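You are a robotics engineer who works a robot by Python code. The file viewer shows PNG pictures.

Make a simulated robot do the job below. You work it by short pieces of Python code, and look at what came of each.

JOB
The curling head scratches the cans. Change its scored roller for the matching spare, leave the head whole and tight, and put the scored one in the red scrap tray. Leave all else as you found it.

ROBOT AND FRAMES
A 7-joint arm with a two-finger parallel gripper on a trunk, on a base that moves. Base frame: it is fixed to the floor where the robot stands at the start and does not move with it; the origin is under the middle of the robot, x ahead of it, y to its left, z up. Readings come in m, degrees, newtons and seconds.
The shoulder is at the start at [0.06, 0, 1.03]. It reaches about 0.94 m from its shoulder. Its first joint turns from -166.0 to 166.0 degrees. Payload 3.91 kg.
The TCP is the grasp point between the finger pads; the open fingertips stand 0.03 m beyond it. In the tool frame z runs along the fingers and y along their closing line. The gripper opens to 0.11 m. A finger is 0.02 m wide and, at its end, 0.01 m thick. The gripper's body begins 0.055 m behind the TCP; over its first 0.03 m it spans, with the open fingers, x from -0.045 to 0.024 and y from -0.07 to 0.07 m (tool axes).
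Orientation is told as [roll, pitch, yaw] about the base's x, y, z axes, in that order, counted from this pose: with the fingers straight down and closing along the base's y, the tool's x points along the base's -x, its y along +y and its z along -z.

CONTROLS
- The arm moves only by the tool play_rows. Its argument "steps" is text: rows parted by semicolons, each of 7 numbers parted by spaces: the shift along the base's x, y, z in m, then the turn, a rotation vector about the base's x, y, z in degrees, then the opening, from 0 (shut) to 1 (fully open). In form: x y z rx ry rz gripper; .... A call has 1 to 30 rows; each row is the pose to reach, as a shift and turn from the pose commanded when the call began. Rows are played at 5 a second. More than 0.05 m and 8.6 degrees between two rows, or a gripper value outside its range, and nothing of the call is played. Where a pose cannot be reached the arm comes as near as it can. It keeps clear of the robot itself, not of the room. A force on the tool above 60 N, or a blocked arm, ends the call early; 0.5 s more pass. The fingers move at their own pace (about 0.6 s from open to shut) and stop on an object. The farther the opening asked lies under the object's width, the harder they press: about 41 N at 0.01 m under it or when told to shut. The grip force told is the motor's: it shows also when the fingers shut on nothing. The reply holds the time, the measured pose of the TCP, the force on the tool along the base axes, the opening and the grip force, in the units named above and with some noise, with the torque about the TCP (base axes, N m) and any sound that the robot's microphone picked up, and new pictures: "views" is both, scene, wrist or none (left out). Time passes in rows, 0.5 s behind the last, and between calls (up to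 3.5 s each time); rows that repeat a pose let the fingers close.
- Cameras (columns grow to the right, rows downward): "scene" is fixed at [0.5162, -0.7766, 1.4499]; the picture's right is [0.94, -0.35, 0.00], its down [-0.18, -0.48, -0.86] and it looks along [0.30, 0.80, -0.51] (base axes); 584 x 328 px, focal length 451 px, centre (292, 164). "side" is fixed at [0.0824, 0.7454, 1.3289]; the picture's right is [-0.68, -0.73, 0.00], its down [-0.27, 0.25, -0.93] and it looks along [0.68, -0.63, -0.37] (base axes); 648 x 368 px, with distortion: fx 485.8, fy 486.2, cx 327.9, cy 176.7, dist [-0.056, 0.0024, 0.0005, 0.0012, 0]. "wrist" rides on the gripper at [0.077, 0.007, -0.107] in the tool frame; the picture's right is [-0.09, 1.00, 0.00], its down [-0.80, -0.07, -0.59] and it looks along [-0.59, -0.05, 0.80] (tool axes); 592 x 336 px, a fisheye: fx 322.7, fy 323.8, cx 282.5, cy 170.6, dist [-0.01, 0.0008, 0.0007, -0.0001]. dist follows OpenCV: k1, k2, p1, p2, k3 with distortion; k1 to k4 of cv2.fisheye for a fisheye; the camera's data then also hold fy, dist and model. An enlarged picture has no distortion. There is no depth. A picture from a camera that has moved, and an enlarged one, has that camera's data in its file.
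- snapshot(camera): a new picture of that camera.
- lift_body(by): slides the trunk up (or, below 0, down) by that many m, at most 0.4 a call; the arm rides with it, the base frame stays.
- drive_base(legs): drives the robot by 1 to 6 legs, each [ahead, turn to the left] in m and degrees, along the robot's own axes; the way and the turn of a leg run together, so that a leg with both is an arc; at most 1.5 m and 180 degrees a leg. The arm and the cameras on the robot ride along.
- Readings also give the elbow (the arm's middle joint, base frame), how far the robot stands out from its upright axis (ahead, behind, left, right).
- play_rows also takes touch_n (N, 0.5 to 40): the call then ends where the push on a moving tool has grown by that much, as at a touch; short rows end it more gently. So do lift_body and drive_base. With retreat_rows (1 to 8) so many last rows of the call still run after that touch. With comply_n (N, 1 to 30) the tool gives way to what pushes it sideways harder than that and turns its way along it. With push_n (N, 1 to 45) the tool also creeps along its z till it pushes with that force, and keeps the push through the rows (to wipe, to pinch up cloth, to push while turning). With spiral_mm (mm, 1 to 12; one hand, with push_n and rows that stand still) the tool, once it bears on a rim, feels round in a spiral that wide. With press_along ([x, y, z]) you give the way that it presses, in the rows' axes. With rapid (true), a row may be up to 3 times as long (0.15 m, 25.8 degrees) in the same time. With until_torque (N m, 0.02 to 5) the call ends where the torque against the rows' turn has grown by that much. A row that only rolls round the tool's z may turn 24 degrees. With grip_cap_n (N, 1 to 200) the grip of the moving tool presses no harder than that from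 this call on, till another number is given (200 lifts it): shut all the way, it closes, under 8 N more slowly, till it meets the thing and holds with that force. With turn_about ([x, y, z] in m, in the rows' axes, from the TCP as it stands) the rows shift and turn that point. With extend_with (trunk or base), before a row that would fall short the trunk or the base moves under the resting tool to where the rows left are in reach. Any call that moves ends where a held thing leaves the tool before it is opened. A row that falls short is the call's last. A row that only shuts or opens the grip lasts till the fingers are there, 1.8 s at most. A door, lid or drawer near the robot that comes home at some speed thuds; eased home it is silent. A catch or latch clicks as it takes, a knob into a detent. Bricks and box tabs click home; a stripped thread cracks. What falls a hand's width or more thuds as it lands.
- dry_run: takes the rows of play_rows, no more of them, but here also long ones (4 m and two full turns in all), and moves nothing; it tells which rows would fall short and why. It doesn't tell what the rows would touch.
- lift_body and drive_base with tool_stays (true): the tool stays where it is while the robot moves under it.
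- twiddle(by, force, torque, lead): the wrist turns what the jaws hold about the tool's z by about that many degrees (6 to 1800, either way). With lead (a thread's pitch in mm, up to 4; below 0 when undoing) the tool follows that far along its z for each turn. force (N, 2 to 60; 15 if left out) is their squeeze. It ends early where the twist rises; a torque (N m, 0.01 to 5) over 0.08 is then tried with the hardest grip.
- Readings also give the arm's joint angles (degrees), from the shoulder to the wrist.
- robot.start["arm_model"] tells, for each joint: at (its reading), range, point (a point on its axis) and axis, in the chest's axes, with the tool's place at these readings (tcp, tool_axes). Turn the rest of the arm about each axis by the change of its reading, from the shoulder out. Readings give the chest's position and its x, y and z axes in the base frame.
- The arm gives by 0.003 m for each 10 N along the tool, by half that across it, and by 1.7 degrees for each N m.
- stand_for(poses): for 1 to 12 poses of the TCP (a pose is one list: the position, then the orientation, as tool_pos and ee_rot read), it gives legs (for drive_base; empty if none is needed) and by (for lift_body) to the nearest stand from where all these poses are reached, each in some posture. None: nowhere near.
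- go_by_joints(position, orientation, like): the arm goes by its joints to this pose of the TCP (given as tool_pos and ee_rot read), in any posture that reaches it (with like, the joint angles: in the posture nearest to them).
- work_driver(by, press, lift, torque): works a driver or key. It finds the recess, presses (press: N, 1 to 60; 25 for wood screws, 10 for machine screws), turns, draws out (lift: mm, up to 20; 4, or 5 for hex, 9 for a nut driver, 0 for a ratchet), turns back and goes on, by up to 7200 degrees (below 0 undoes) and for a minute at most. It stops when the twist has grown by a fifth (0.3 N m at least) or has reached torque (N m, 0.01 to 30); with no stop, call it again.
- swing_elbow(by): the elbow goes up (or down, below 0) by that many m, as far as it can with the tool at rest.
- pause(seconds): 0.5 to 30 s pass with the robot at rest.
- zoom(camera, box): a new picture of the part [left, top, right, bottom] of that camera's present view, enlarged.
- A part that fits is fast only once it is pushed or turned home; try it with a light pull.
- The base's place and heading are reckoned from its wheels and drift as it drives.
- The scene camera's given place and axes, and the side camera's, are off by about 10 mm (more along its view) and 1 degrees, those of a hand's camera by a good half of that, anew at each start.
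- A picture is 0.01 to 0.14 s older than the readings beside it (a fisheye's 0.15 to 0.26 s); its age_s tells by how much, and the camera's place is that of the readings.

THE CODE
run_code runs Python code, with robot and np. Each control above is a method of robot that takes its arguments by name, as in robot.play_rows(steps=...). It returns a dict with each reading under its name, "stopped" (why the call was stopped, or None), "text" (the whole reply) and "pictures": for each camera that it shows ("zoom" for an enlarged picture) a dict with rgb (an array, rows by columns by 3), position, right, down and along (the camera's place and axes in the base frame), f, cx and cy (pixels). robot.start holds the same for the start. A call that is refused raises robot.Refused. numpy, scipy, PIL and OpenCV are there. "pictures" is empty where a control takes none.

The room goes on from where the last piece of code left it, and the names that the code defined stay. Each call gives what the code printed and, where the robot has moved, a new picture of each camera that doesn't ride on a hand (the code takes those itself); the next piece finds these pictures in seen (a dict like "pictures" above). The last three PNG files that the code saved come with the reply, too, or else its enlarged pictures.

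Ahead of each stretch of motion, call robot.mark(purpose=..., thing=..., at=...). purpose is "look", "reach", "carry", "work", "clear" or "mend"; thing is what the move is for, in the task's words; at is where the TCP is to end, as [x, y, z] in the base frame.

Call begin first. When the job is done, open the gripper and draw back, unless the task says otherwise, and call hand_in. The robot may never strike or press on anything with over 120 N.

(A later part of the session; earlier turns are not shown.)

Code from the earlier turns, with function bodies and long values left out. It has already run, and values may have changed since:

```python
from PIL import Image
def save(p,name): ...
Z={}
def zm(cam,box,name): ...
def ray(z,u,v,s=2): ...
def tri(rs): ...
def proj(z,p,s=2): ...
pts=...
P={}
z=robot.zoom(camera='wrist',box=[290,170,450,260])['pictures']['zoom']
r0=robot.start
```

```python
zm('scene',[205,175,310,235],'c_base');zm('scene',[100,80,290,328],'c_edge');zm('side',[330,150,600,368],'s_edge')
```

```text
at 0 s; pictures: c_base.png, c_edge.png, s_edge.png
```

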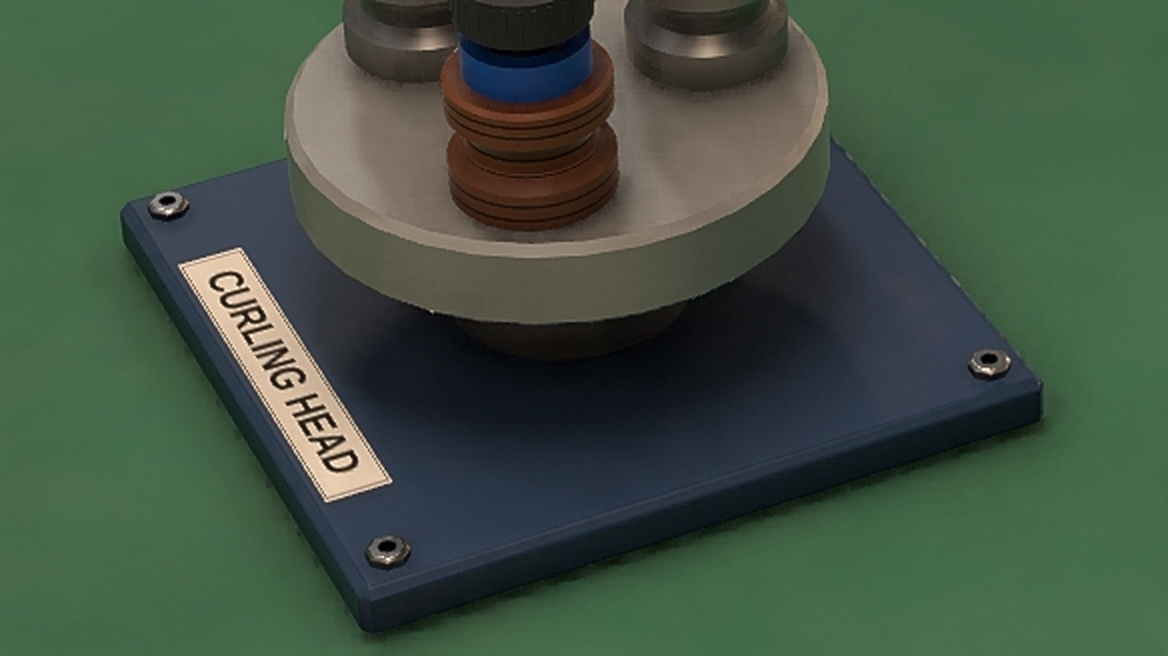

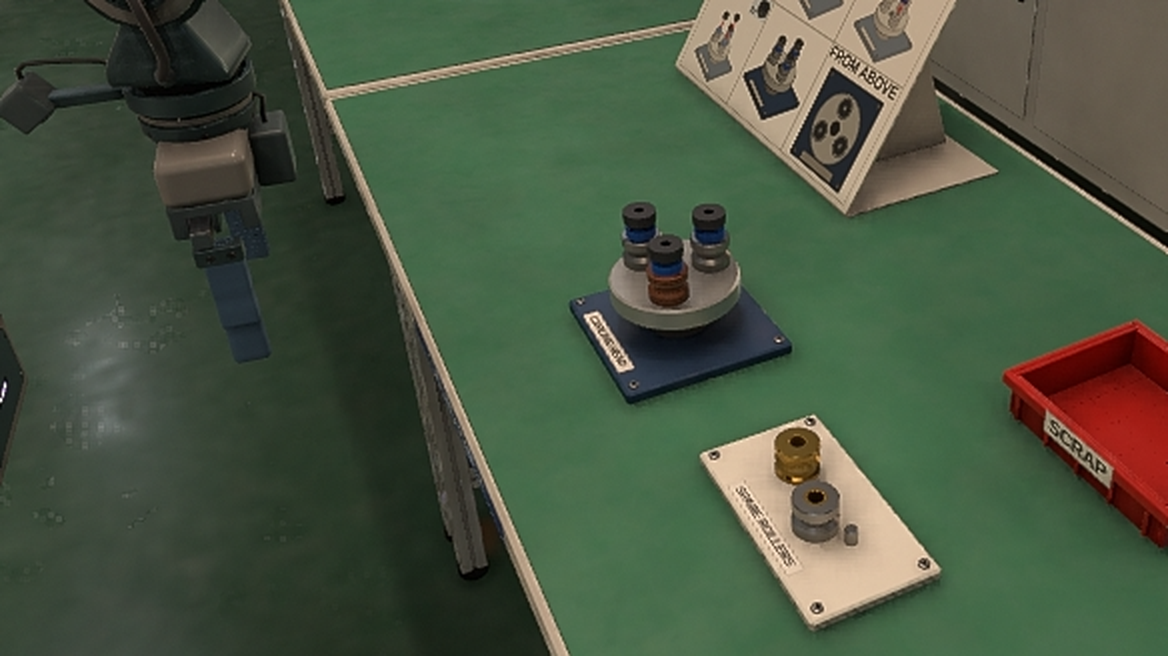

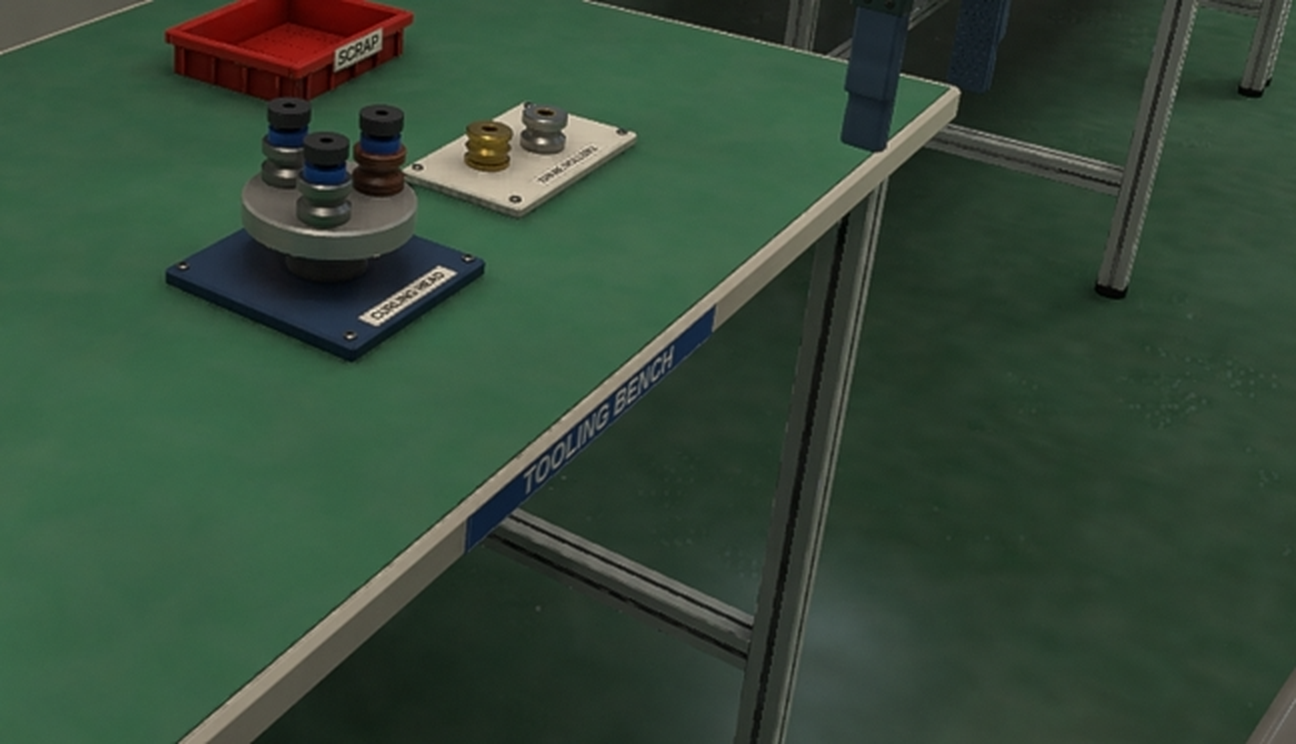

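```python
from scipy.spatial.transform import Rotation as Rot
from scipy.optimize import least_squares
R0=np.diag([-1.,1,-1])
def toolR(r): return Rot.from_euler('xyz',r['ee_rot'],degrees=True).as_matrix()@R0
camof=lambda n:{'s':0,'c':1,'w':2}[n[0]]
def corr(n,c):
    z=dict(Z[n]);k=camof(n);A=np.array([z['right'],z['down'],z['along']]).T
    U,_,Vt=np.linalg.svd(A);A=U@Vt
    z['position']=np.array(z['position'])+A@c[6*k:6*k+3]
    A=A@Rot.from_rotvec(c[6*k+3:6*k+6]).as_matrix()
    z['right'],z['down'],z['along']=A.T
    return z
obs=[]
for k,v in pts.items():
    if k=='screw1':continue
    for n,a,b in v: obs.append((n,k,a,b,1.5))
obs+=[('s_base','h1',720,618,1.5),('c_base','h1',168,200,1.5),('w_0','h1',897,333*592/336,3),
('s_base','h2',1120,358,1.5),('c_base','h2',388,546,1.5),('w_0','h2',237,382*592/336,3),
('s_base','h3',156,385,1.5),('c_base','h4',989,358,1.5),
('s_tray','t1',680,447,5),('c_tray','t1',253,181,5),('s_tray','t2',240,326,4),('c_tray','t2',549,63,4),('s_tray','t3',653,155,4),('c_tray','t3',952,358,4),('s_tray','t4',1085,255,5),('c_tray','t4',634,513,5),
('s_tray','lab1',835,400,2),('c_tray','lab1',317,270,2),('s_tray','lab2',1018,313,2),('c_tray','lab2',488,418,2)]
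p0=np.array(r0['tool_pos']);T0=toolR(r0)
known={}
def tk(name,r,q): known[name]=np.array(r['tool_pos'])+toolR(r)@np.array(q)
tk('g1',r0,[0,.064,.03]);tk('g2',r0,[0,-.055,.03]);tk('g3',r0,[0,-.064,.03]);tk('g4',r0,[-.0105,.055,.03])
obs+=[('s_g0','g1',449,714,6),('s_g0','g2',801,514,5),('c_g0','g3',650,614,6),('c_g0','g4',712,185,6)]
level=[['nutS','nutA','nutB'],['p1','p2','p3','p4'],['h1','h2','h3','h4'],['steel','gold'],['t1','t2','t3','t4'],['lab1','lab2']]
def BA(obs,verbose=True,extra=None):
    names=sorted({o[1] for o in obs if o[1] not in known})
    x0=np.r_[np.zeros(18),np.concatenate([P.get(k,np.array([.75,0,.85])) for k in names])]
    sig=np.r_[[.008,.008,.015],[.015]*3,[.008,.008,.015],[.015]*3,[.004,.004,.007],[.009]*3]
    def f(x):
        Q=dict(known);Q.update({k:x[18+3*i:21+3*i] for i,k in enumerate(names)})
        C={n:corr(n,x) for n in {o[0] for o in obs}}
        r=[(proj(C[n],Q[k])-[a,b])/s for n,k,a,b,s in obs]
        r.append(x[:18]/sig)
        for g in level:
            zz=np.array([Q[k][2] for k in g]);r.append((zz-zz.mean())/.0002)
        if extra: r.append(extra(Q))
        return np.concatenate(r)
    s=least_squares(f,x0,x_scale=.01);x=s.x
    cov=np.linalg.inv(s.jac.T@s.jac);sd=np.sqrt(np.diag(cov))
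    for i,k in enumerate(names):
        P[k]=x[18+3*i:21+3*i]
        if verbose:print(k,P[k].round(4),(sd[18+3*i:21+3*i]*1000).round(1))
    print('cams',x[:18].round(4).reshape(3,6),'cost',s.cost)
    for i,o in enumerate(obs):
        if np.abs(s.fun[2*i:2*i+2]).max()>1.5: print('res',o,s.fun[2*i:2*i+2]*o[4])
    return x[:18]
cc=BA(obs)
def onz(n,u,v,z):
    o,d=ray(corr(n,cc),u,v);return o+d*(z-o[2])/d[2]
zt=P['p1'][2]-.009
print('edge',onz('c_edge',330,100,zt),onz('c_edge',550,650,zt),onz('s_edge',955,88,zt),onz('s_edge',200,735,zt))
print('board',onz('c_edge',848,213,zt),onz('c_edge',677,68,zt),'peg',onz('c_spare',673,390,P['p1'][2]-.002))
```

```text
gold [ 0.747  -0.1786  0.8569] [3.3 2.2 1.7]
h1 [0.6426 0.0904 0.8332] [2.4 2.4 1.8]
h2 [ 0.6572 -0.0418  0.8333] [2.5 1.9 1.8]
h3 [0.7745 0.1048 0.8333] [3.8 3.1 1.8]
h4 [ 0.789  -0.0272  0.8333] [3.7 2.7 1.8]
lab1 [ 0.9338 -0.2144  0.8586] [5.1 3.  2.1]
lab2 [ 0.9443 -0.2861  0.8587] [5.4 3.2 2.1]
nutA [0.6956 0.0592 0.9329] [2.7 2.4 1.2]
nutB [0.7499 0.0352 0.9329] [3.1 2.5 1.3]
nutS [7.022e-01 5.000e-04 9.329e-01] [2.7 2.2 1.2]
p1 [ 0.6937 -0.1417  0.831 ] [2.8 2.  1.9]
p2 [ 0.7756 -0.1326  0.831 ] [3.6 2.3 1.9]
p3 [ 0.7119 -0.3034  0.8309] [3.3 2.5 1.9]
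p4 [ 0.7938 -0.2944  0.831 ] [4.  2.7 2. ]
steel [ 0.7382 -0.2354  0.8569] [3.3 2.3 1.7]
t1 [ 0.938  -0.1707  0.8576] [5.2 3.2 2.3]
t2 [ 1.0565 -0.1533  0.8576] [6.3 3.6 2.4]
t3 [ 1.081  -0.3111  0.8576] [6.8 3.9 2.4]
t4 [ 0.9612 -0.3295  0.8576] [5.7 3.6 2.4]
cams [[-0.0005  0.0004  0.0106 -0.0017 -0.0009 -0.0051]
 [-0.0026  0.0093 -0.0165 -0.012  -0.0071  0.0089]
 [-0.0006 -0.0013  0.0031  0.0027 -0.0025 -0.0028]] cost 4.99297828010161
edge [0.45057651 0.63398351 0.82195372] [ 0.54249567 -0.26810029  0.82195372] [ 0.58541242 -0.61309395  0.82195372] [0.47492769 0.37080142 0.82195372]
board [0.93340383 0.15832375 0.82195372] [0.87235491 0.56797087 0.82195372] peg [ 0.75579225 -0.25801715  0.82895372]
at 0 s; pictures: none, as the robot has not moved
```

```python
poses=[[.702,0,.952,0,0,0],[.702,0,1.03,0,0,0],[.738,-.235,.865,0,0,0],[.738,-.235,.98,0,0,0],[.99,-.225,.86,0,0,0],[.99,-.225,.94,0,0,0],[.63,-.1,.852,0,0,0]]
r=robot.stand_for(poses=poses);print(r)
r=robot.stand_for(poses=poses[:4]);print(r)
zm('scene',[0,0,200,328],'c_rob')
```

```text
{'stopped': None, 'text': 'legs: [[0.0, -26.6], [0.5031, 0.0], [0.0, 26.6]]\nby: -0.2', 'legs': [[0.0, -26.6], [0.5031, 0.0], [0.0, 26.6]], 'by': -0.2, 'pictures': {}}
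{'stopped': None, 'text': 'legs: [[0.0, -26.6], [0.1677, 0.0], [0.0, 26.6]]\nby: 0.0', 'legs': [[0.0, -26.6], [0.1677, 0.0], [0.0, 26.6]], 'by': 0.0, 'pictures': {}}
at 0 s; pictures: scene, side, c_rob.png
```

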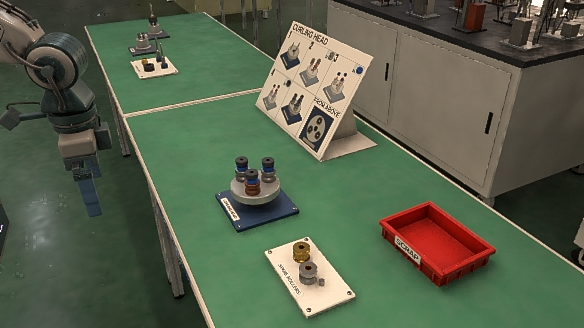

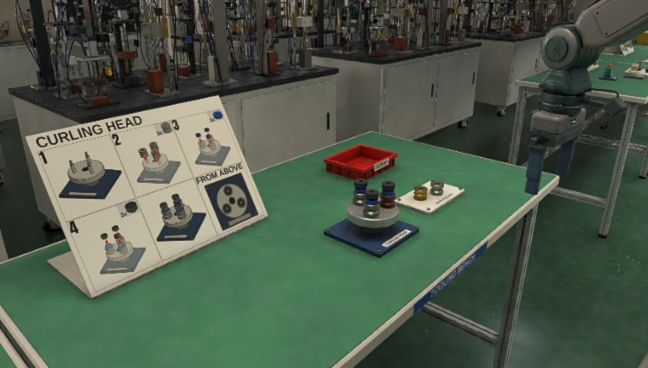

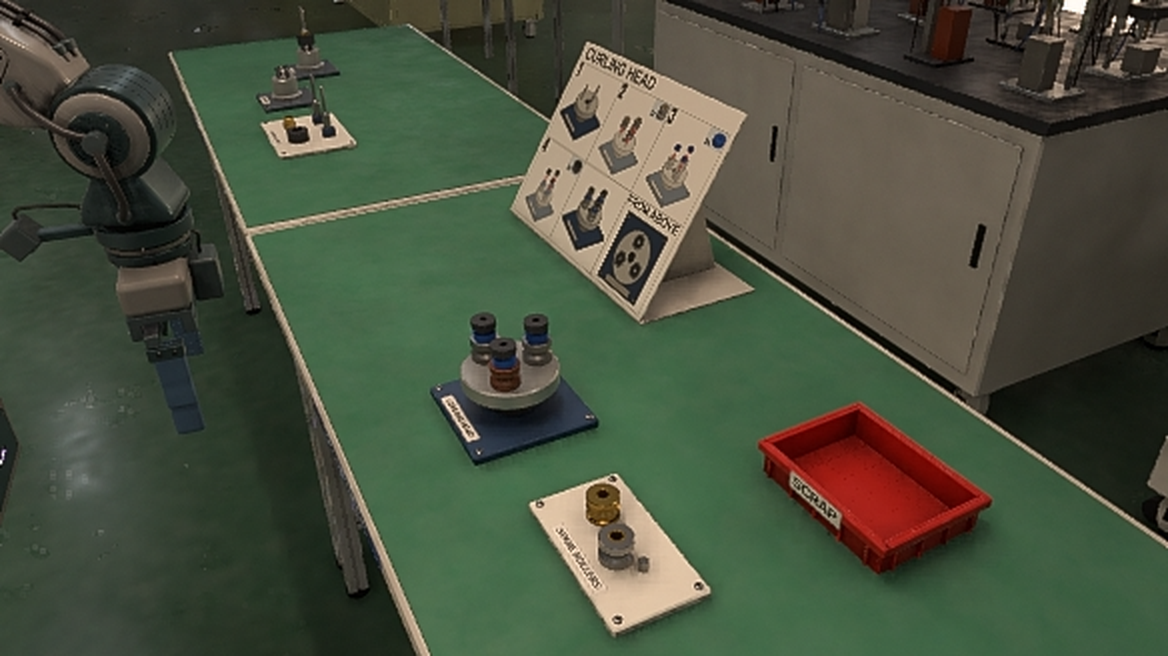

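```python
zm('scene',[0,170,120,300],'c_rob');zm('side',[500,200,648,368],'s_rob')
for dx in (.18,.2,.22,.24):
  for tilt in (0,10,20):
    t=np.array([.985-dx,-.215,.86])-p0
    r=robot.dry_run(steps=f"{t[0]} {t[1]} {t[2]} 0 {-tilt} 0 1");print(dx,tilt,r['text'][:260].replace('\n',' | '))
```

```text
0.18 0 would fall short: row 1 (row 1: the arm is stretched; short by 0.046 m and 0.0 degrees; no clear posture reaches the last pose from here; it does with the base 0.1 m ahead and 0.0 to the left; it does with the tool turned by [0.0, -30.0, 0.0] degrees about the
0.18 10 would fall short: row 1 (row 1: the arm is stretched; short by 0.009 m and 0.0 degrees; no clear posture reaches the last pose from here; it does with the base 0.1 m ahead and 0.0 to the left; it does with the tool turned by [0.0, -30.0, 0.0] degrees about the
0.18 20 every row is in reach
0.2 0 would fall short: row 1 (row 1: the arm is stretched; short by 0.026 m and 0.0 degrees; no clear posture reaches the last pose from here; it does with the base 0.1 m ahead and 0.0 to the left; it does with the tool turned by [0.0, -30.0, 0.0] degrees about the
0.2 10 every row is in reach
0.2 20 every row is in reach
0.22 0 would fall short: row 1 (row 1: the arm is stretched; short by 0.005 m and 0.0 degrees; no clear posture reaches the last pose from here; it does with the base 0.1 m ahead and 0.0 to the left; it does with the tool turned by [0.0, -30.0, 0.0] degrees about the
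0.22 10 every row is in reach
0.22 20 every row is in reach
0.24 0 every row is in reach
0.24 10 every row is in reach
0.24 20 every row is in reach
at 0 s; pictures: scene, side, c_rob.png, s_rob.png
```

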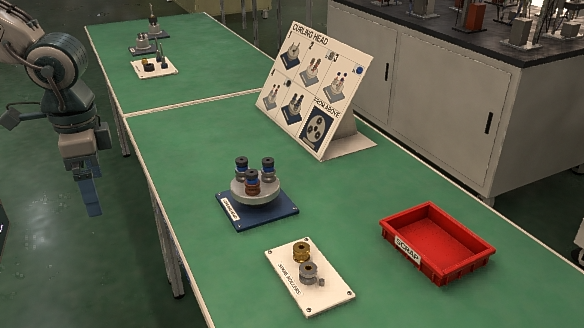

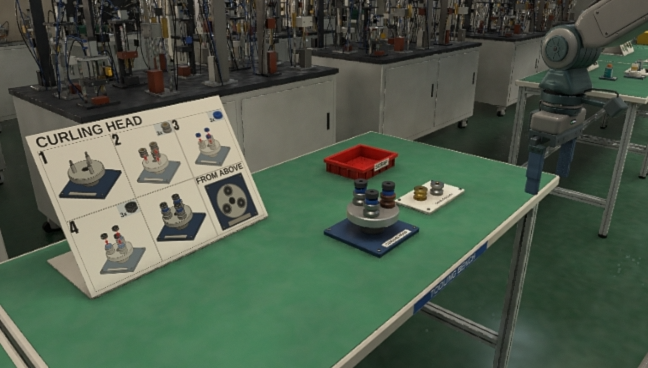

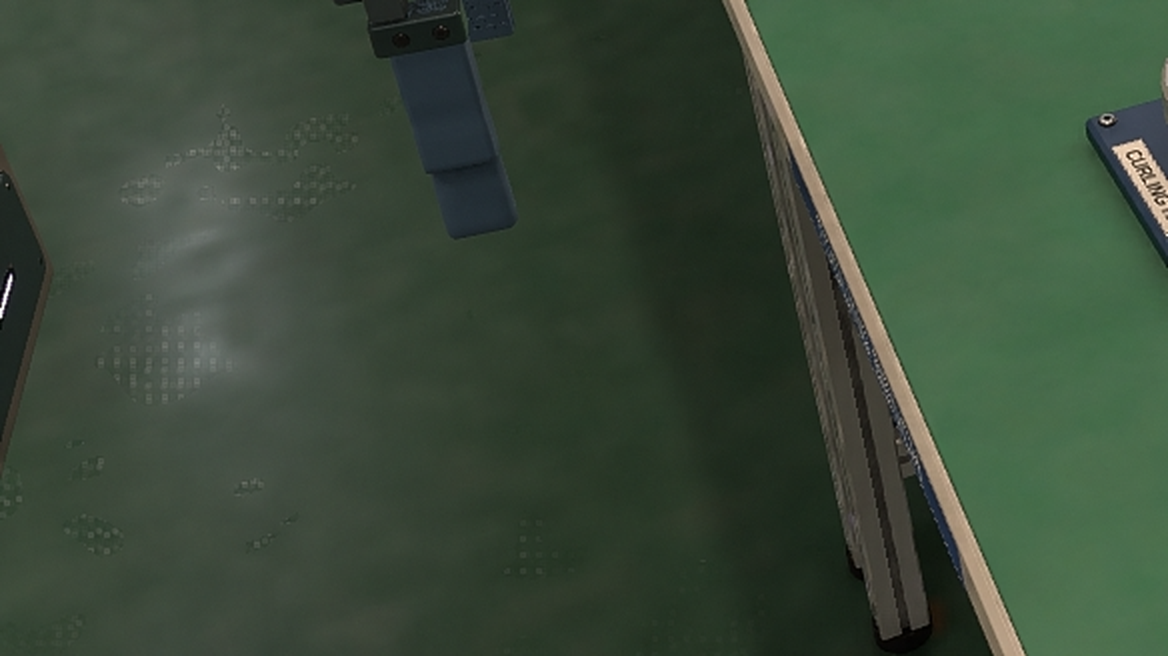

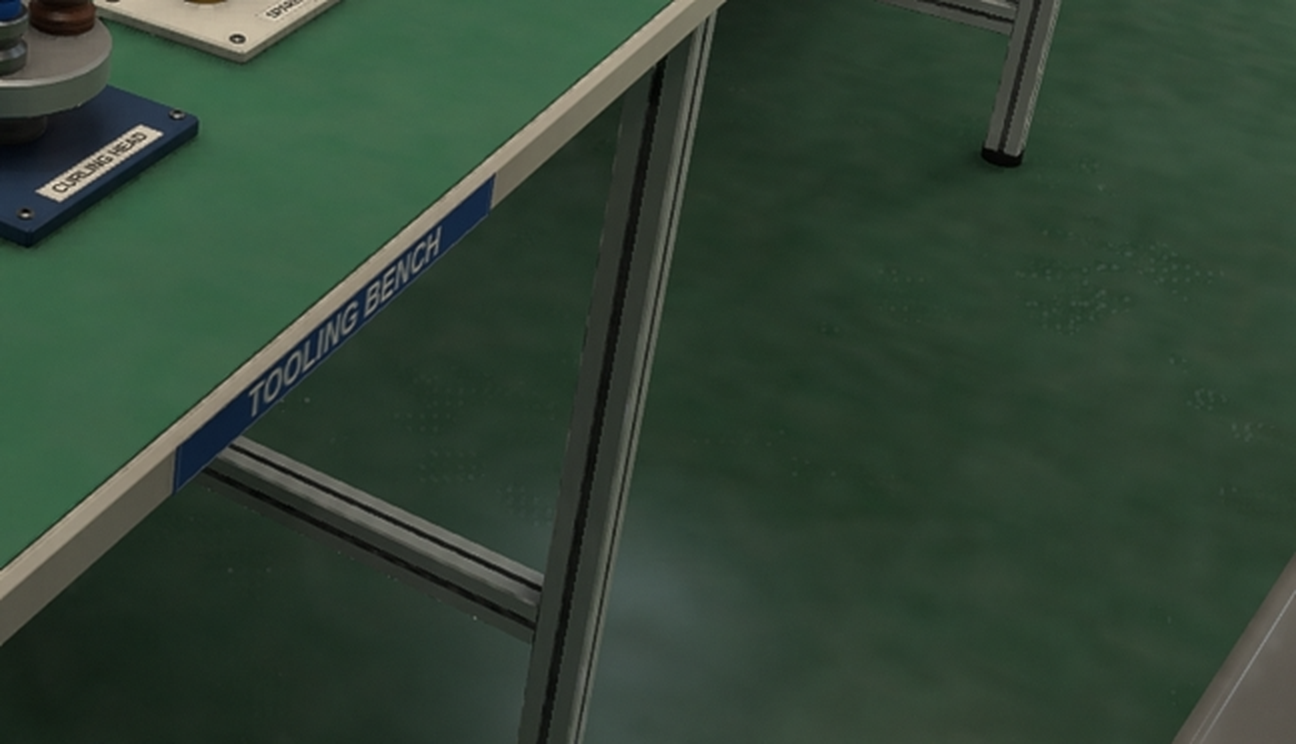

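```python
robot.mark(purpose='reach',thing='curling head',at=[0.625,-0.077,1.032])
r1=robot.drive_base(legs=[[0.22,0]]);print(r1['text'])
def zw(box,name,S=2):
    z=robot.zoom(camera='wrist',box=box)['pictures']['zoom']; Z[name]=z
    im=Image.fromarray(z['rgb']); im.resize((im.width*2,im.height*2),Image.LANCZOS).save(name+'.png'); return z
w=robot.snapshot(camera='wrist')['pictures']['wrist']; Image.fromarray(w['rgb']).resize((1184,672),Image.LANCZOS).save('w.png')
```

```text
t: 1.9
tool_pos: [0.6216, -0.0753, 1.0315]
ee_rot: [-0.1, -0.1, 0.0]
force: [-0.2, -0.4, 1.4]
moment: [0.0, 0.01, 0.02]
gripper_width: 0.1099
grip_force: 0.1
joint angles: [11.8, 1.3, -0.9, 124.2, 0.0, 54.5, -12.7]
elbow: [0.3227, -0.0111, 1.4091]
trunk travel left (down, up): [-0.475, 0.135]
robot x, y, heading: [0.2199, -0.0011, -0.3]
stands out: [0.457, 0.25, 0.258, 0.258]
chest position: [0.2175, 0.0015, 1.0292]
chest axes: [[1.0, 0.0006, -0.0003], [-0.0006, 1.0, 0.0], [0.0003, 0.0, 1.0]]
at 2 s; pictures: scene, side, w.png
```

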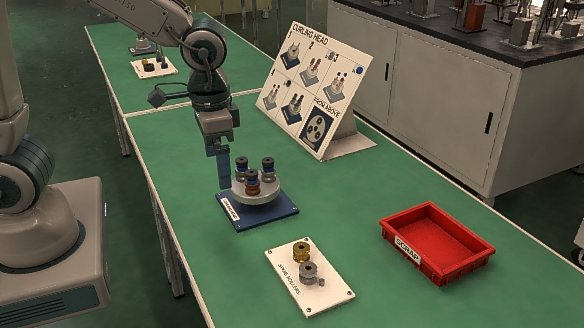

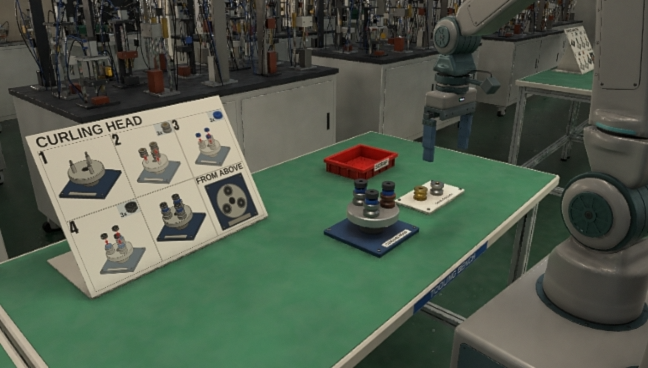

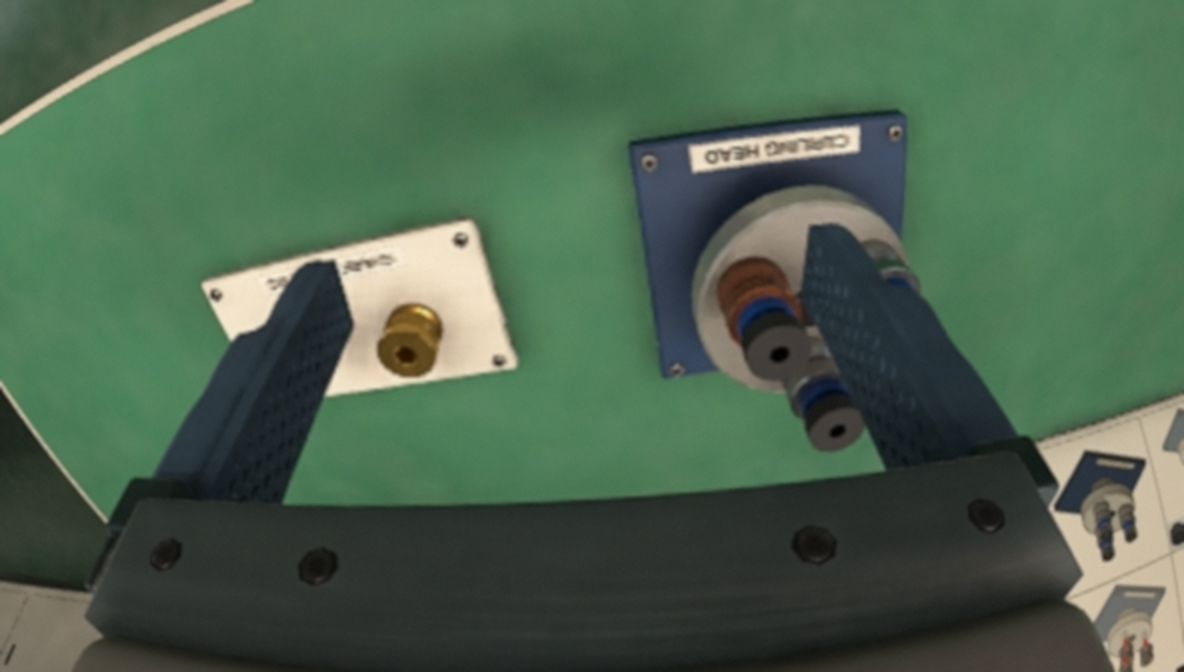

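```python
zw([300,45,480,235],'w_1h');zw([90,80,270,220],'w_1s');zw([90,90,470,260],'w_1g')
```

```text
at 2 s; pictures: w_1h.png, w_1s.png, w_1g.png
```

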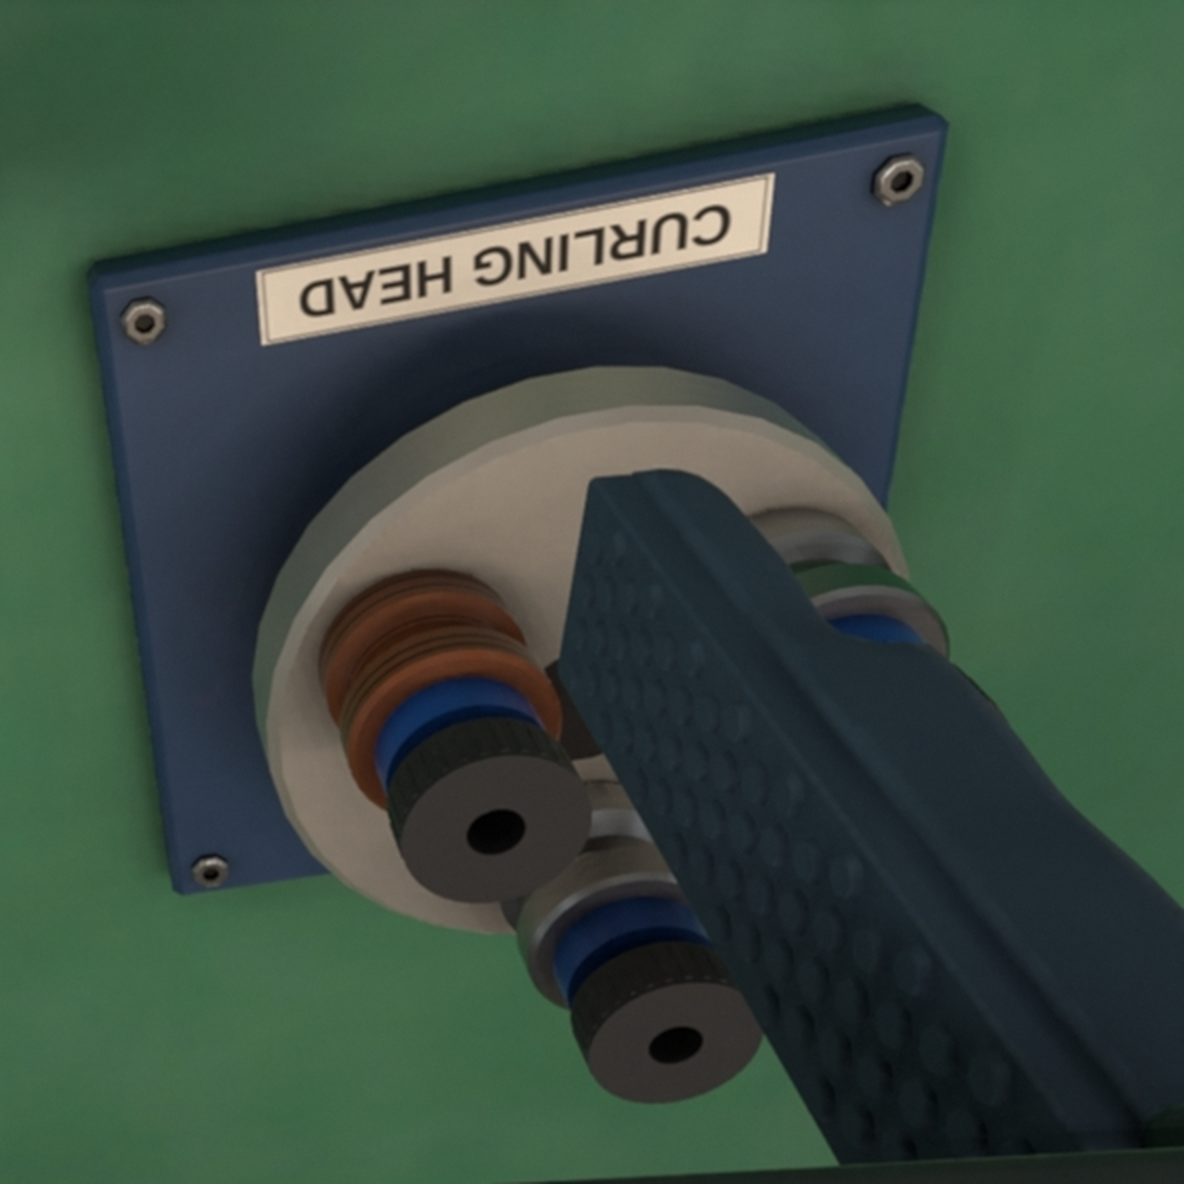

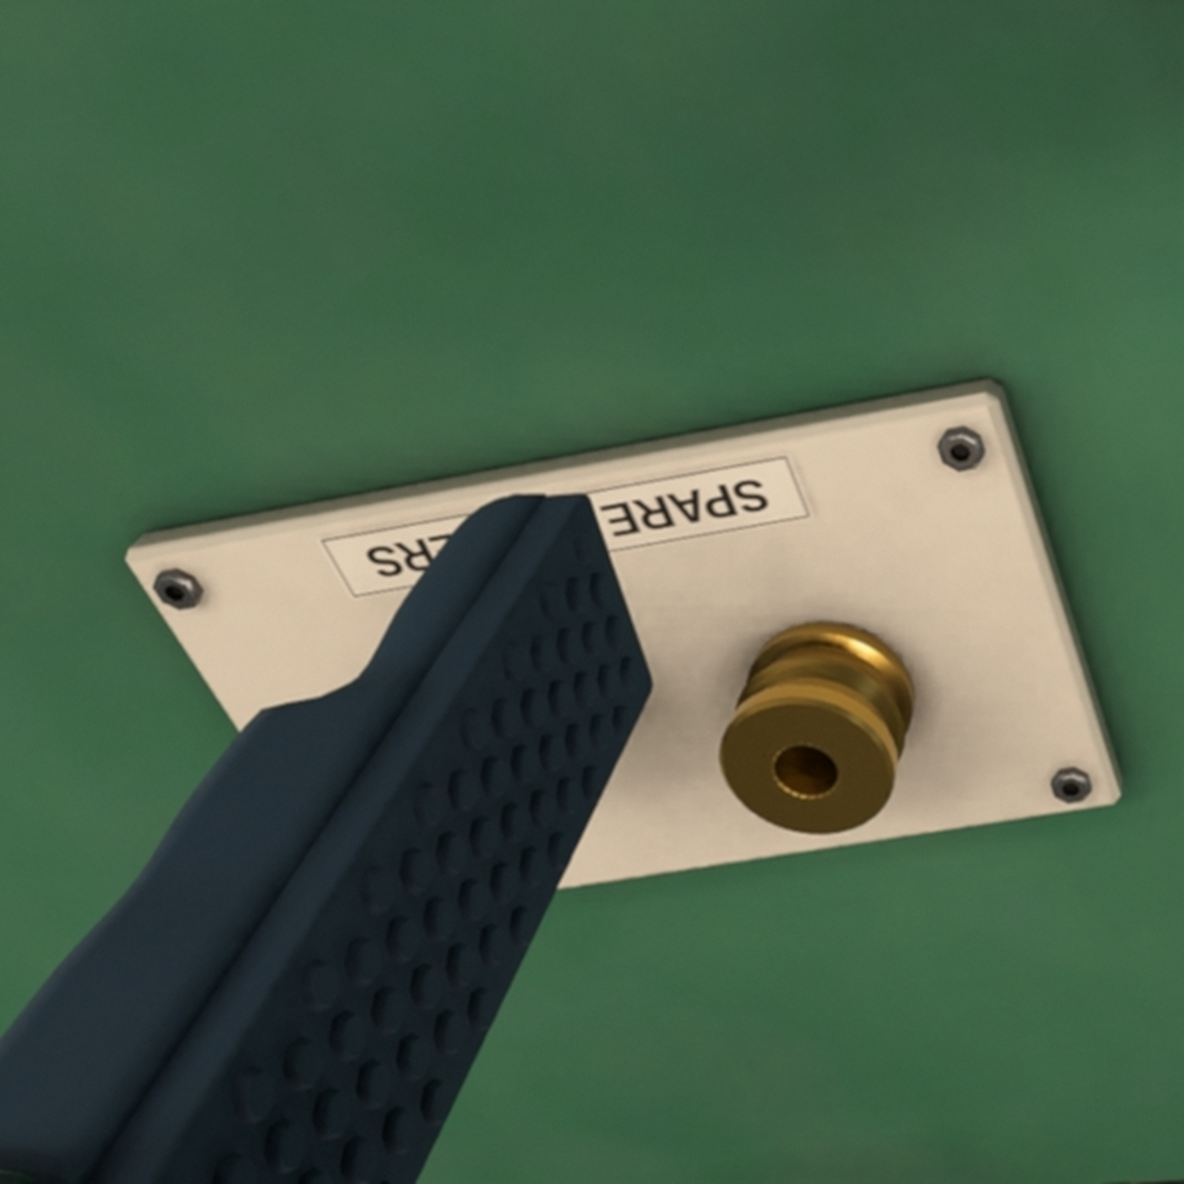

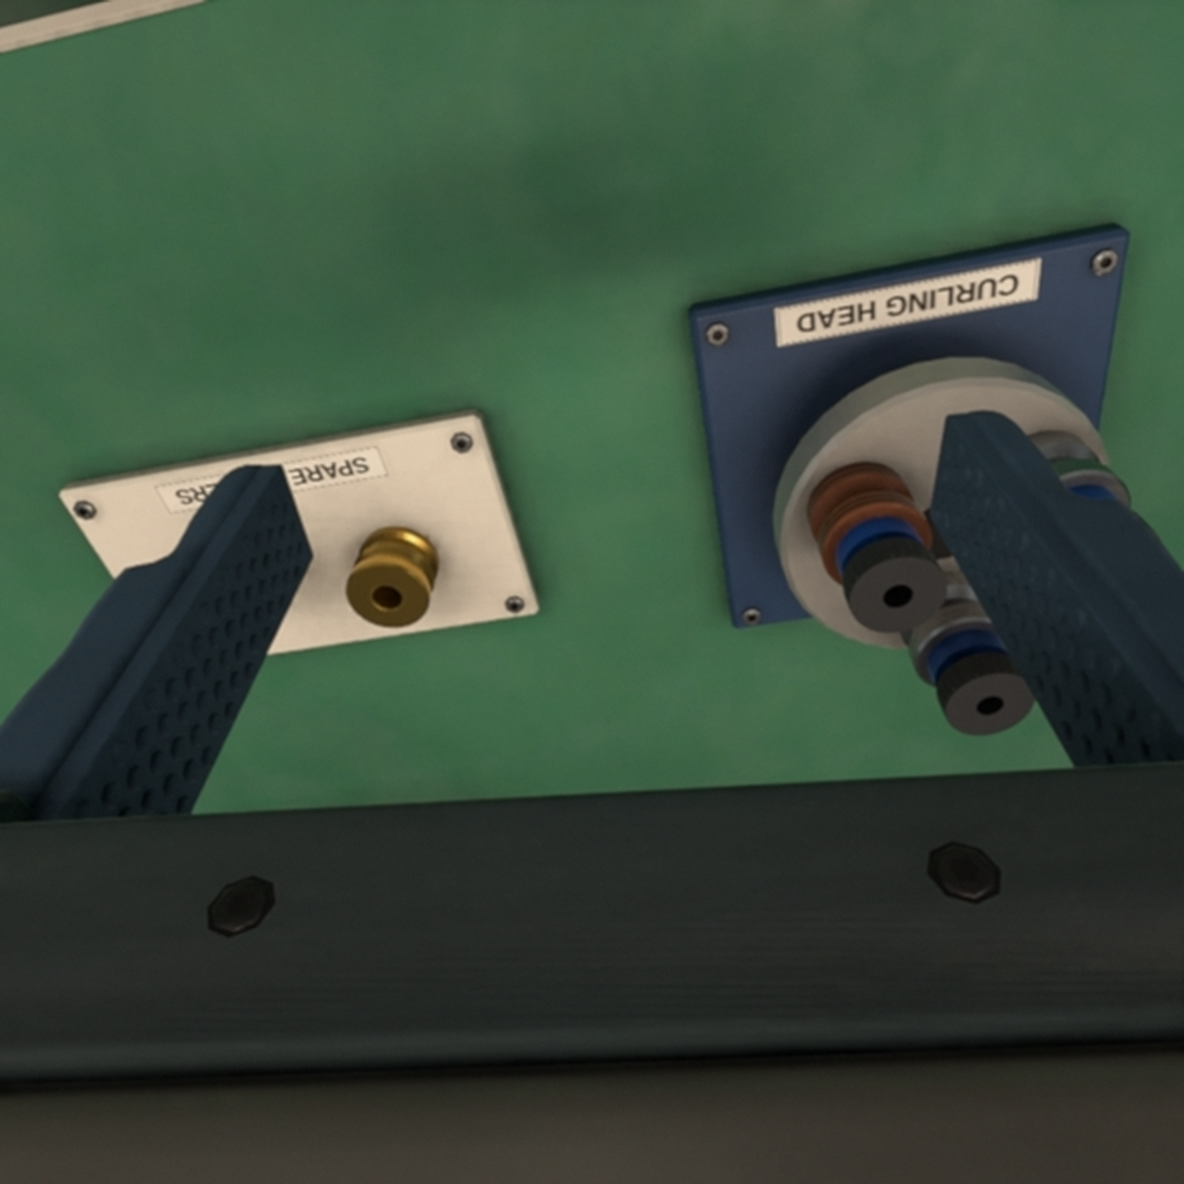

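```python
zm('side',[395,105,505,167],'s_g1');zm('scene',[175,135,275,192],'c_g1')
```

```text
at 2 s; pictures: s_g1.png, c_g1.png
```

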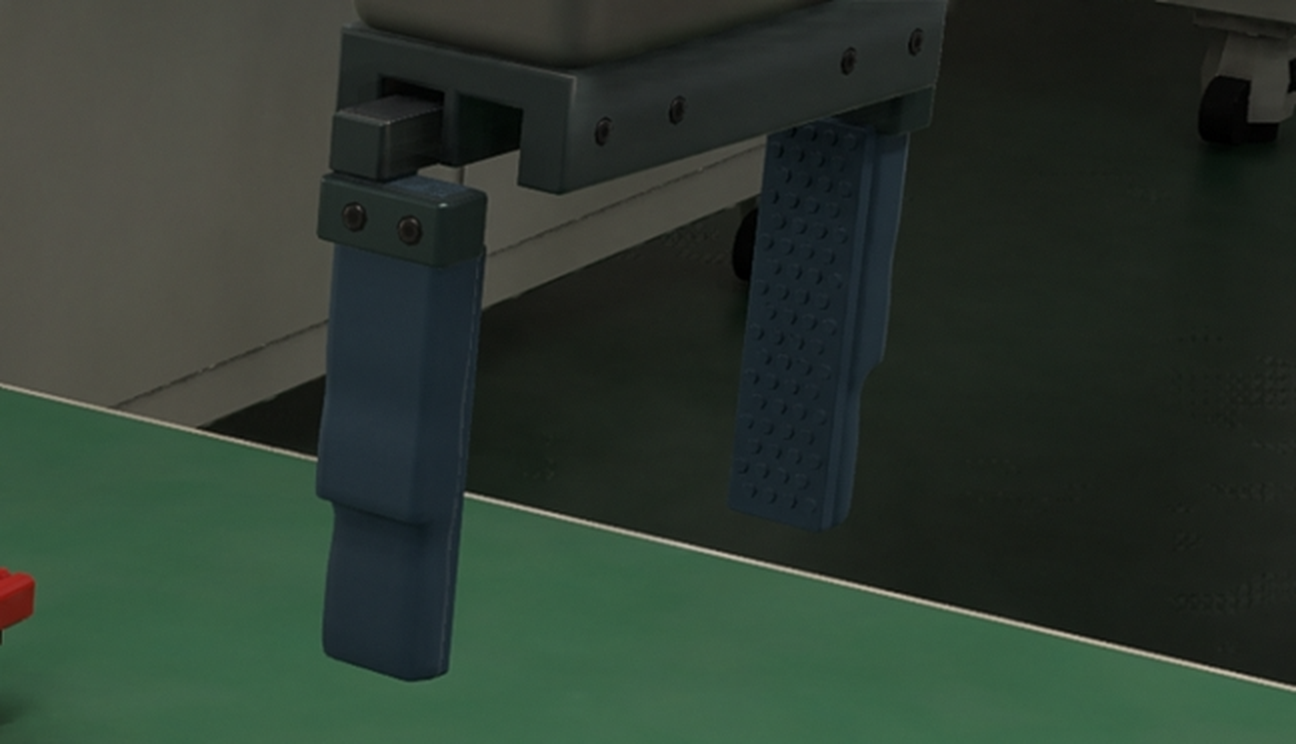

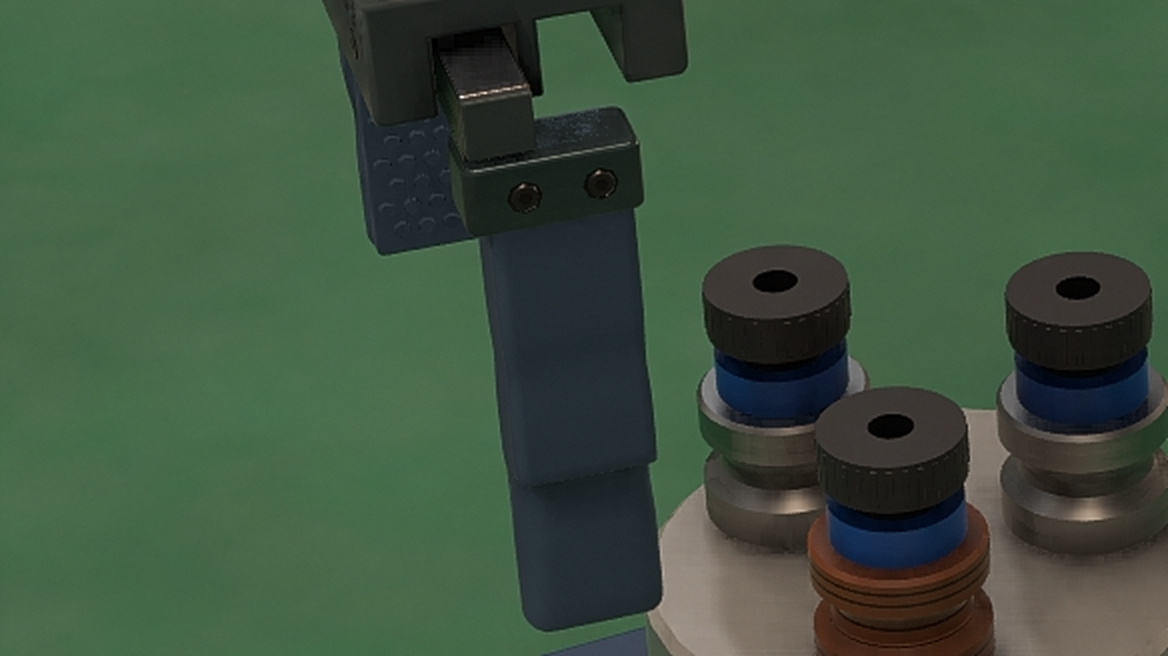

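```python
RD={'r0':r0,'r1':r1}
# tool features: name->(kind, sx, sy)
tobs=[('s_g0','r0','bs',-1,1,469,204,1.5),('s_g0','r0','bs',1,1,546,223,1.5),('s_g0','r0','b2',1,1,775,109,1.5),('s_g0','r0','b1',1,1,839,79,1.5),('s_g0','r0','b1',1,-1,986,12,1.5),
('s_g0','r0','tip',-1,-1,738,497,4),('s_g0','r0','tip',1,-1,863,531,4),
('c_g0','r0','bs',1,-1,469,197,1.5),('c_g0','r0','bs',-1,-1,556,181,1.5),('c_g0','r0','tip',-1,1,712,185,4),
('s_g1','r1','bs',-1,1,353,216,1.5),('s_g1','r1','bs',1,1,409,230,1.5),('s_g1','r1','b2',1,1,604,131,1.5),('s_g1','r1','b1',1,1,678,110,1.5),('s_g1','r1','b1',1,-1,850,61,1.5),('s_g1','r1','b2',1,-1,917,42,1.5),
('s_g1','r1','tip',-1,-1,727,510,3),('s_g1','r1','tip',1,-1,820,532,3),
('c_g1','r1','bs',1,-1,525,197,1.5),('c_g1','r1','bs',-1,-1,601,183,1.5),('c_g1','r1','tip',1,1,379,256,3),
('w_1h','r1','tip',1,1,590,479,3),('w_1h','r1','tip',-1,1,559,661,3),('w_1s','r1','tip',1,-1,588,494,3),('w_1s','r1','tip',-1,-1,653,686,3),
('w_1g','r1','b1',1,-1,241,906,3),('w_1g','r1','b1',1,1,964,872,3)]
obs=[o for o in obs if o[1] not in known and o[0]!='w_0']
obs+=[('w_1h','h1',902,180,2),('w_1h','h2',144,323,2),('w_1h','h4',210,873,2),('w_1h','nutS',496,832,2),('w_1h','nutB',676,1044,2),
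('w_1s','p1',960,452,2),('w_1s','p2',1071,788,2),('w_1s','p3',174,592,2),('w_1s','gold',806,771,2)]
def tf(kind,sx,sy,g,t):
    if kind=='tip':return np.array([sx*t[0],sy*(g/2+t[10]),t[1]])
    if kind=='bs':return np.array([sx*t[2],sy*(g/2+t[3]),t[4]])
    if kind=='b1':return np.array([t[5],sy*t[6],t[8]])
    if kind=='b2':return np.array([t[5],sy*t[7],t[8]])
t0=np.array([.01,.03,.006,.017,-.04,.024,.03,.052,-.06,0,0]);ts=np.array([.0007,.0005,.005,.005,.02,.005,.02,.02,.02,1,.0003])
def BA(verbose=True,show=None):
    global cc,tt,DP
    names=sorted({o[1] for o in obs});rn=list(RD);o1=18+11;o2=o1+6*len(rn)
    x0=np.r_[np.zeros(18),t0,np.zeros(6*len(rn)),np.concatenate([P.get(k,np.array([.75,0,.85])) for k in names])]
    sig=np.r_[[.008,.008,.015],[.015]*3,[.008,.008,.015],[.015]*3,[.004,.004,.007],[.009]*3]
    rs=np.concatenate([[.004,.004,.0005,.002,.002,.006] if k=='r0' else [.0003]*3+[.0012]*3 for k in rn])
    TR={k:toolR(RD[k]) for k in rn}
    def f(x):
        Q={k:x[o2+3*i:o2+3+3*i] for i,k in enumerate(names)};t=x[18:o1];D={k:x[o1+6*i:o1+6*i+6] for i,k in enumerate(rn)}
        C={n:corr(n,x) for n in {o[0] for o in obs+tobs}}
        r=[]
        for n,k,a,b,s in obs:
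            q=Q[k]
            if n[0]=='w':
                rk='r'+''.join(ch for ch in n[2:] if ch.isdigit());d=D[rk];c=np.array(RD[rk]['tool_pos'])
                q=q-d[:3];q=q-np.cross(d[3:],q-c)
            r.append((proj(C[n],q)-[a,b])/s)
        for n,rk,kind,sx,sy,a,b,s in tobs:
            v=TR[rk]@tf(kind,sx,sy,RD[rk]['gripper_width'],t);d=D[rk]
            if n[0]!='w':v=v+d[:3]+np.cross(d[3:],v)
            r.append((proj(C[n],np.array(RD[rk]['tool_pos'])+v)-[a,b])/s)
        r+=[x[:18]/sig,(t-t0)/ts,x[o1:o2]/rs]
        for g in level:
            zz=np.array([Q[k][2] for k in g]);r.append((zz-zz.mean())/.0002)
        return np.concatenate(r)
    s=least_squares(f,x0,x_scale=.01);x=s.x
    sd=np.sqrt(np.diag(np.linalg.inv(s.jac.T@s.jac)))
    for i,k in enumerate(names):
        P[k]=x[o2+3*i:o2+3+3*i]
        if show is None or k in show:print(k,P[k].round(4),(sd[o2+3*i:o2+3+3*i]*1000).round(1))
    cc=x[:18];tt=x[18:o1];DP=x[o1:o2].reshape(-1,6)
    print('cams',cc.round(4).reshape(3,6),'cost',s.cost,'\ntool',tt.round(4),'\nposes',DP.round(4))
    for i,o in enumerate(obs+tobs):
        if np.abs(s.fun[2*i:2*i+2]).max()>1.5: print('res',o,(s.fun[2*i:2*i+2]*o[-1]).round(1))
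np.set_printoptions(suppress=True,linewidth=150)
BA()
```

```text
gold [ 0.7473 -0.1748  0.8594] [1.  0.8 1.2]
h1 [0.6451 0.0898 0.836 ] [0.6 1.  1.3]
h2 [ 0.6593 -0.0402  0.8361] [0.6 0.5 1.3]
h3 [0.7748 0.1042 0.8361] [1.4 1.3 1.3]
h4 [ 0.7891 -0.0259  0.8361] [1.2 0.7 1.3]
lab1 [ 0.9313 -0.2103  0.861 ] [2.1 1.2 1.4]
lab2 [ 0.9415 -0.2808  0.8611] [2.2 1.5 1.4]
nutA [0.6972 0.0592 0.9342] [0.7 0.9 0.9]
nutB [0.7505 0.0356 0.9342] [0.9 0.8 0.9]
nutS [0.7035 0.0013 0.9343] [0.7 0.6 0.9]
p1 [ 0.695  -0.1386  0.8339] [0.8 0.6 1.3]
p2 [ 0.7756 -0.1297  0.8339] [1.2 0.7 1.3]
p3 [ 0.7125 -0.2978  0.8339] [0.9 1.4 1.3]
p4 [ 0.7933 -0.2889  0.8339] [1.3 1.4 1.3]
steel [ 0.7386 -0.2308  0.8594] [1.  1.1 1.2]
t1 [ 0.9355 -0.1672  0.86  ] [2.3 1.6 1.5]
t2 [ 1.0523 -0.1503  0.8601] [2.9 1.5 1.5]
t3 [ 1.0763 -0.3057  0.86  ] [3.1 1.9 1.5]
t4 [ 0.9582 -0.3236  0.8601] [2.5 2.  1.5]
cams [[-0.0014 -0.0014  0.0255 -0.0024  0.0002 -0.0051]
 [-0.0063  0.009  -0.0012 -0.0109 -0.0039  0.0083]
 [-0.0012 -0.0011  0.007   0.0025 -0.0024 -0.002 ]] cost 15.01849254499556 
tool [ 0.0094  0.0299  0.0055  0.0166 -0.0485  0.0228  0.025   0.0456 -0.0635 -0.      0.0004] 
poses [[ 0.0062  0.0023 -0.0001  0.0001  0.0002 -0.0005]
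 [-0.     -0.      0.0001  0.0002  0.0002  0.0002]]
res ('w_1h', 'r1', 'tip', -1, 1, 559, 661, 3) [-1.1  5.5]
at 2 s; pictures: none, as the robot has not moved
```

```python
from scipy.optimize import brentq
def near_h(n,c,r,v):
    z=corr(n,cc);d=z['position'][:2]-c[:2];d/=np.linalg.norm(d)
    return brentq(lambda h:proj(z,np.r_[c[:2]+d*r,h])[1]-v,.7,1.1)
def mmpx(n,p):
    z=corr(n,cc);return ((p-z['position'])@z['along'])/z['f']/2
S=P['nutS'].copy()
print('dia nut',160*mmpx('c_head',S),157*mmpx('s_head',S),'spacer',146*mmpx('c_head',S-[0,0,.02]),144*mmpx('s_head',S-[0,0,.02]),'roller',191*mmpx('c_head',S-[0,0,.03]),189*mmpx('s_head',S-[0,0,.03]),'spare',141*mmpx('c_spare',P['steel']),177*mmpx('s_spare',P['steel']))
for nm,r,v1,v2 in [('nut top',.014,309,134),('knurl bot',.014,361,188),('spacer top',.0128,381,210),('spacer bot',.0128,417,252),('roller bot',.017,561,402)]:
    print(nm,near_h('c_head',S,r,v1),near_h('s_head',S,r,v2))
print('spare bot',near_h('c_spare',P['steel'],.017,394),near_h('s_spare',P['steel'],.017,403))
print('plate corner',[tri([ray(corr('s_base',cc),*a),ray(corr('c_base',cc),*b)]) for a,b in [((730,716),(125,243)),((1172,418),(368,635))]])
print('peg',onz('c_spare',673,390,.8305), near_h('c_spare',onz('c_spare',673,390,.8305),0,355))
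```

```text
dia nut 0.027717538689386343 0.02785906598278817 spacer 0.025570780123821014 0.025738608783917236 roller 0.03363437152953088 0.03390421256962061 spare 0.03368459082309072 0.03434512199170811
nut top 0.9344352059338503 0.9343467650548957
knurl bot 0.9237778996792793 0.9240507196452091
spacer top 0.9188514646750695 0.9193168711205015
spacer bot 0.9113532021615118 0.9112190410960986
roller bot 0.8837086393557974 0.8838780713548094
spare bot 0.8330039177814753 0.8320236285268092
plate corner [(array([0.63600843, 0.09633707, 0.82282682]), [np.float64(0.00015805159554563444), np.float64(0.00015805159554572562)]), (array([ 0.65210981, -0.04885856,  0.82284057]), [np.float64(1.897909808939925e-05), np.float64(1.8979098089605678e-05)])]
peg [ 0.75638035 -0.25192857  0.8305    ] 0.8421895094727393
at 2 s; pictures: none, as the robot has not moved
```

```python
from scipy.interpolate import PchipInterpolator
last=r1; G=1.0
def rows_for(wps,start=None,g0=None,v=.035,w=7.5,hold=0,nmin=3):
    """wps: list of (pos, rpy, opening m or None); smooth path from the present pose"""
    s=start or last; p=np.array(s['tool_pos']); Rs=Rot.from_euler('xyz',s['ee_rot'],degrees=True)
    g=G if g0 is None else g0
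    K=[np.r_[0,0,0,0,0,0,g]]
    for q,e,o in wps:
        rv=(Rot.from_euler('xyz',e,degrees=True)*Rs.inv()).as_rotvec(degrees=True)
        g=g if o is None else o/.11
        K.append(np.r_[np.array(q)-p,rv,g])
    K=np.array(K);d=np.diff(K,axis=0)
    L=np.maximum(np.maximum(np.linalg.norm(d[:,:3],axis=1)/v,np.linalg.norm(d[:,3:6],axis=1)/w),.3)
    T=np.r_[0,np.cumsum(L)];f=PchipInterpolator(T,K)
    n=max(nmin,int(np.ceil(T[-1]*1.25)))
    while True:
        u=np.arange(1,n+1)/n;a=.22
        sv=np.where(u<a,u*u/(2*a),np.where(u>1-a,1-a-(1-u)**2/(2*a),u-a/2))/(1-a)
        X=f(sv*T[-1]);D=np.diff(np.vstack([K[0],X]),axis=0)
        if np.linalg.norm(D[:,:3],axis=1).max()<.048 and np.linalg.norm(D[:,3:6],axis=1).max()<8.4:break
        n+=1
    X[:,6]=np.clip(X[:,6],0,1)
    return np.vstack([X]+[X[-1]]*hold)
def txt(X): return '; '.join(' '.join(f'{a:.5f}' for a in x) for x in X)
def brief(r):
    print({k:r.get(k) for k in ['t','stopped','tool_pos','ee_rot','force','moment','gripper_width','grip_force','joint angles']})
    ex=[l for l in r['text'].split('\n') if l.split(':')[0] not in ('t','tool_pos','ee_rot','force','moment','gripper_width','grip_force','joint angles','elbow','trunk travel left (down, up)','robot x, y, heading','stands out','chest position','chest axes')]
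    if ex:print('  ',ex)
def play(X,**kw):
    global last,G
    X=np.array(X,float);r=robot.play_rows(steps=txt(X),**kw);last=r;G=X[-1][6];brief(r);return r
def go(wps,v=.035,w=7.5,hold=0,nmin=3,**kw): return play(rows_for(wps,v=v,w=w,hold=hold,nmin=nmin),**kw)
robot.mark(purpose='reach',thing='nut of the scored roller',at=[S[0],S[1],.952])
r2=go([([S[0]-.006,S[1]-.006,.995],[0,0,0],.045),([S[0],S[1],.972],[0,0,0],.04)])
zw([200,90,380,250],'w_2');zm('side',[335,145,445,207],'s_g2');zm('scene',[200,128,300,185],'c_g2')
```

```text
{'t': 3.8, 'stopped': None, 'tool_pos': [0.7017, -0.0004, 0.9709], 'ee_rot': [0.2, 0.2, 0.0], 'force': [-0.4, 0.5, -1.1], 'moment': [0.01, 0.01, -0.03], 'gripper_width': 0.0396, 'grip_force': 0.0, 'joint angles': [3.8, 16.2, 4.1, 116.2, -1.4, 48.0, 1.1]}
   ["joints allow a turn about the tool's z of: [230.0, -230.0]"]
at 4 s; pictures: scene, side, w_2.png, s_g2.png, c_g2.png
```

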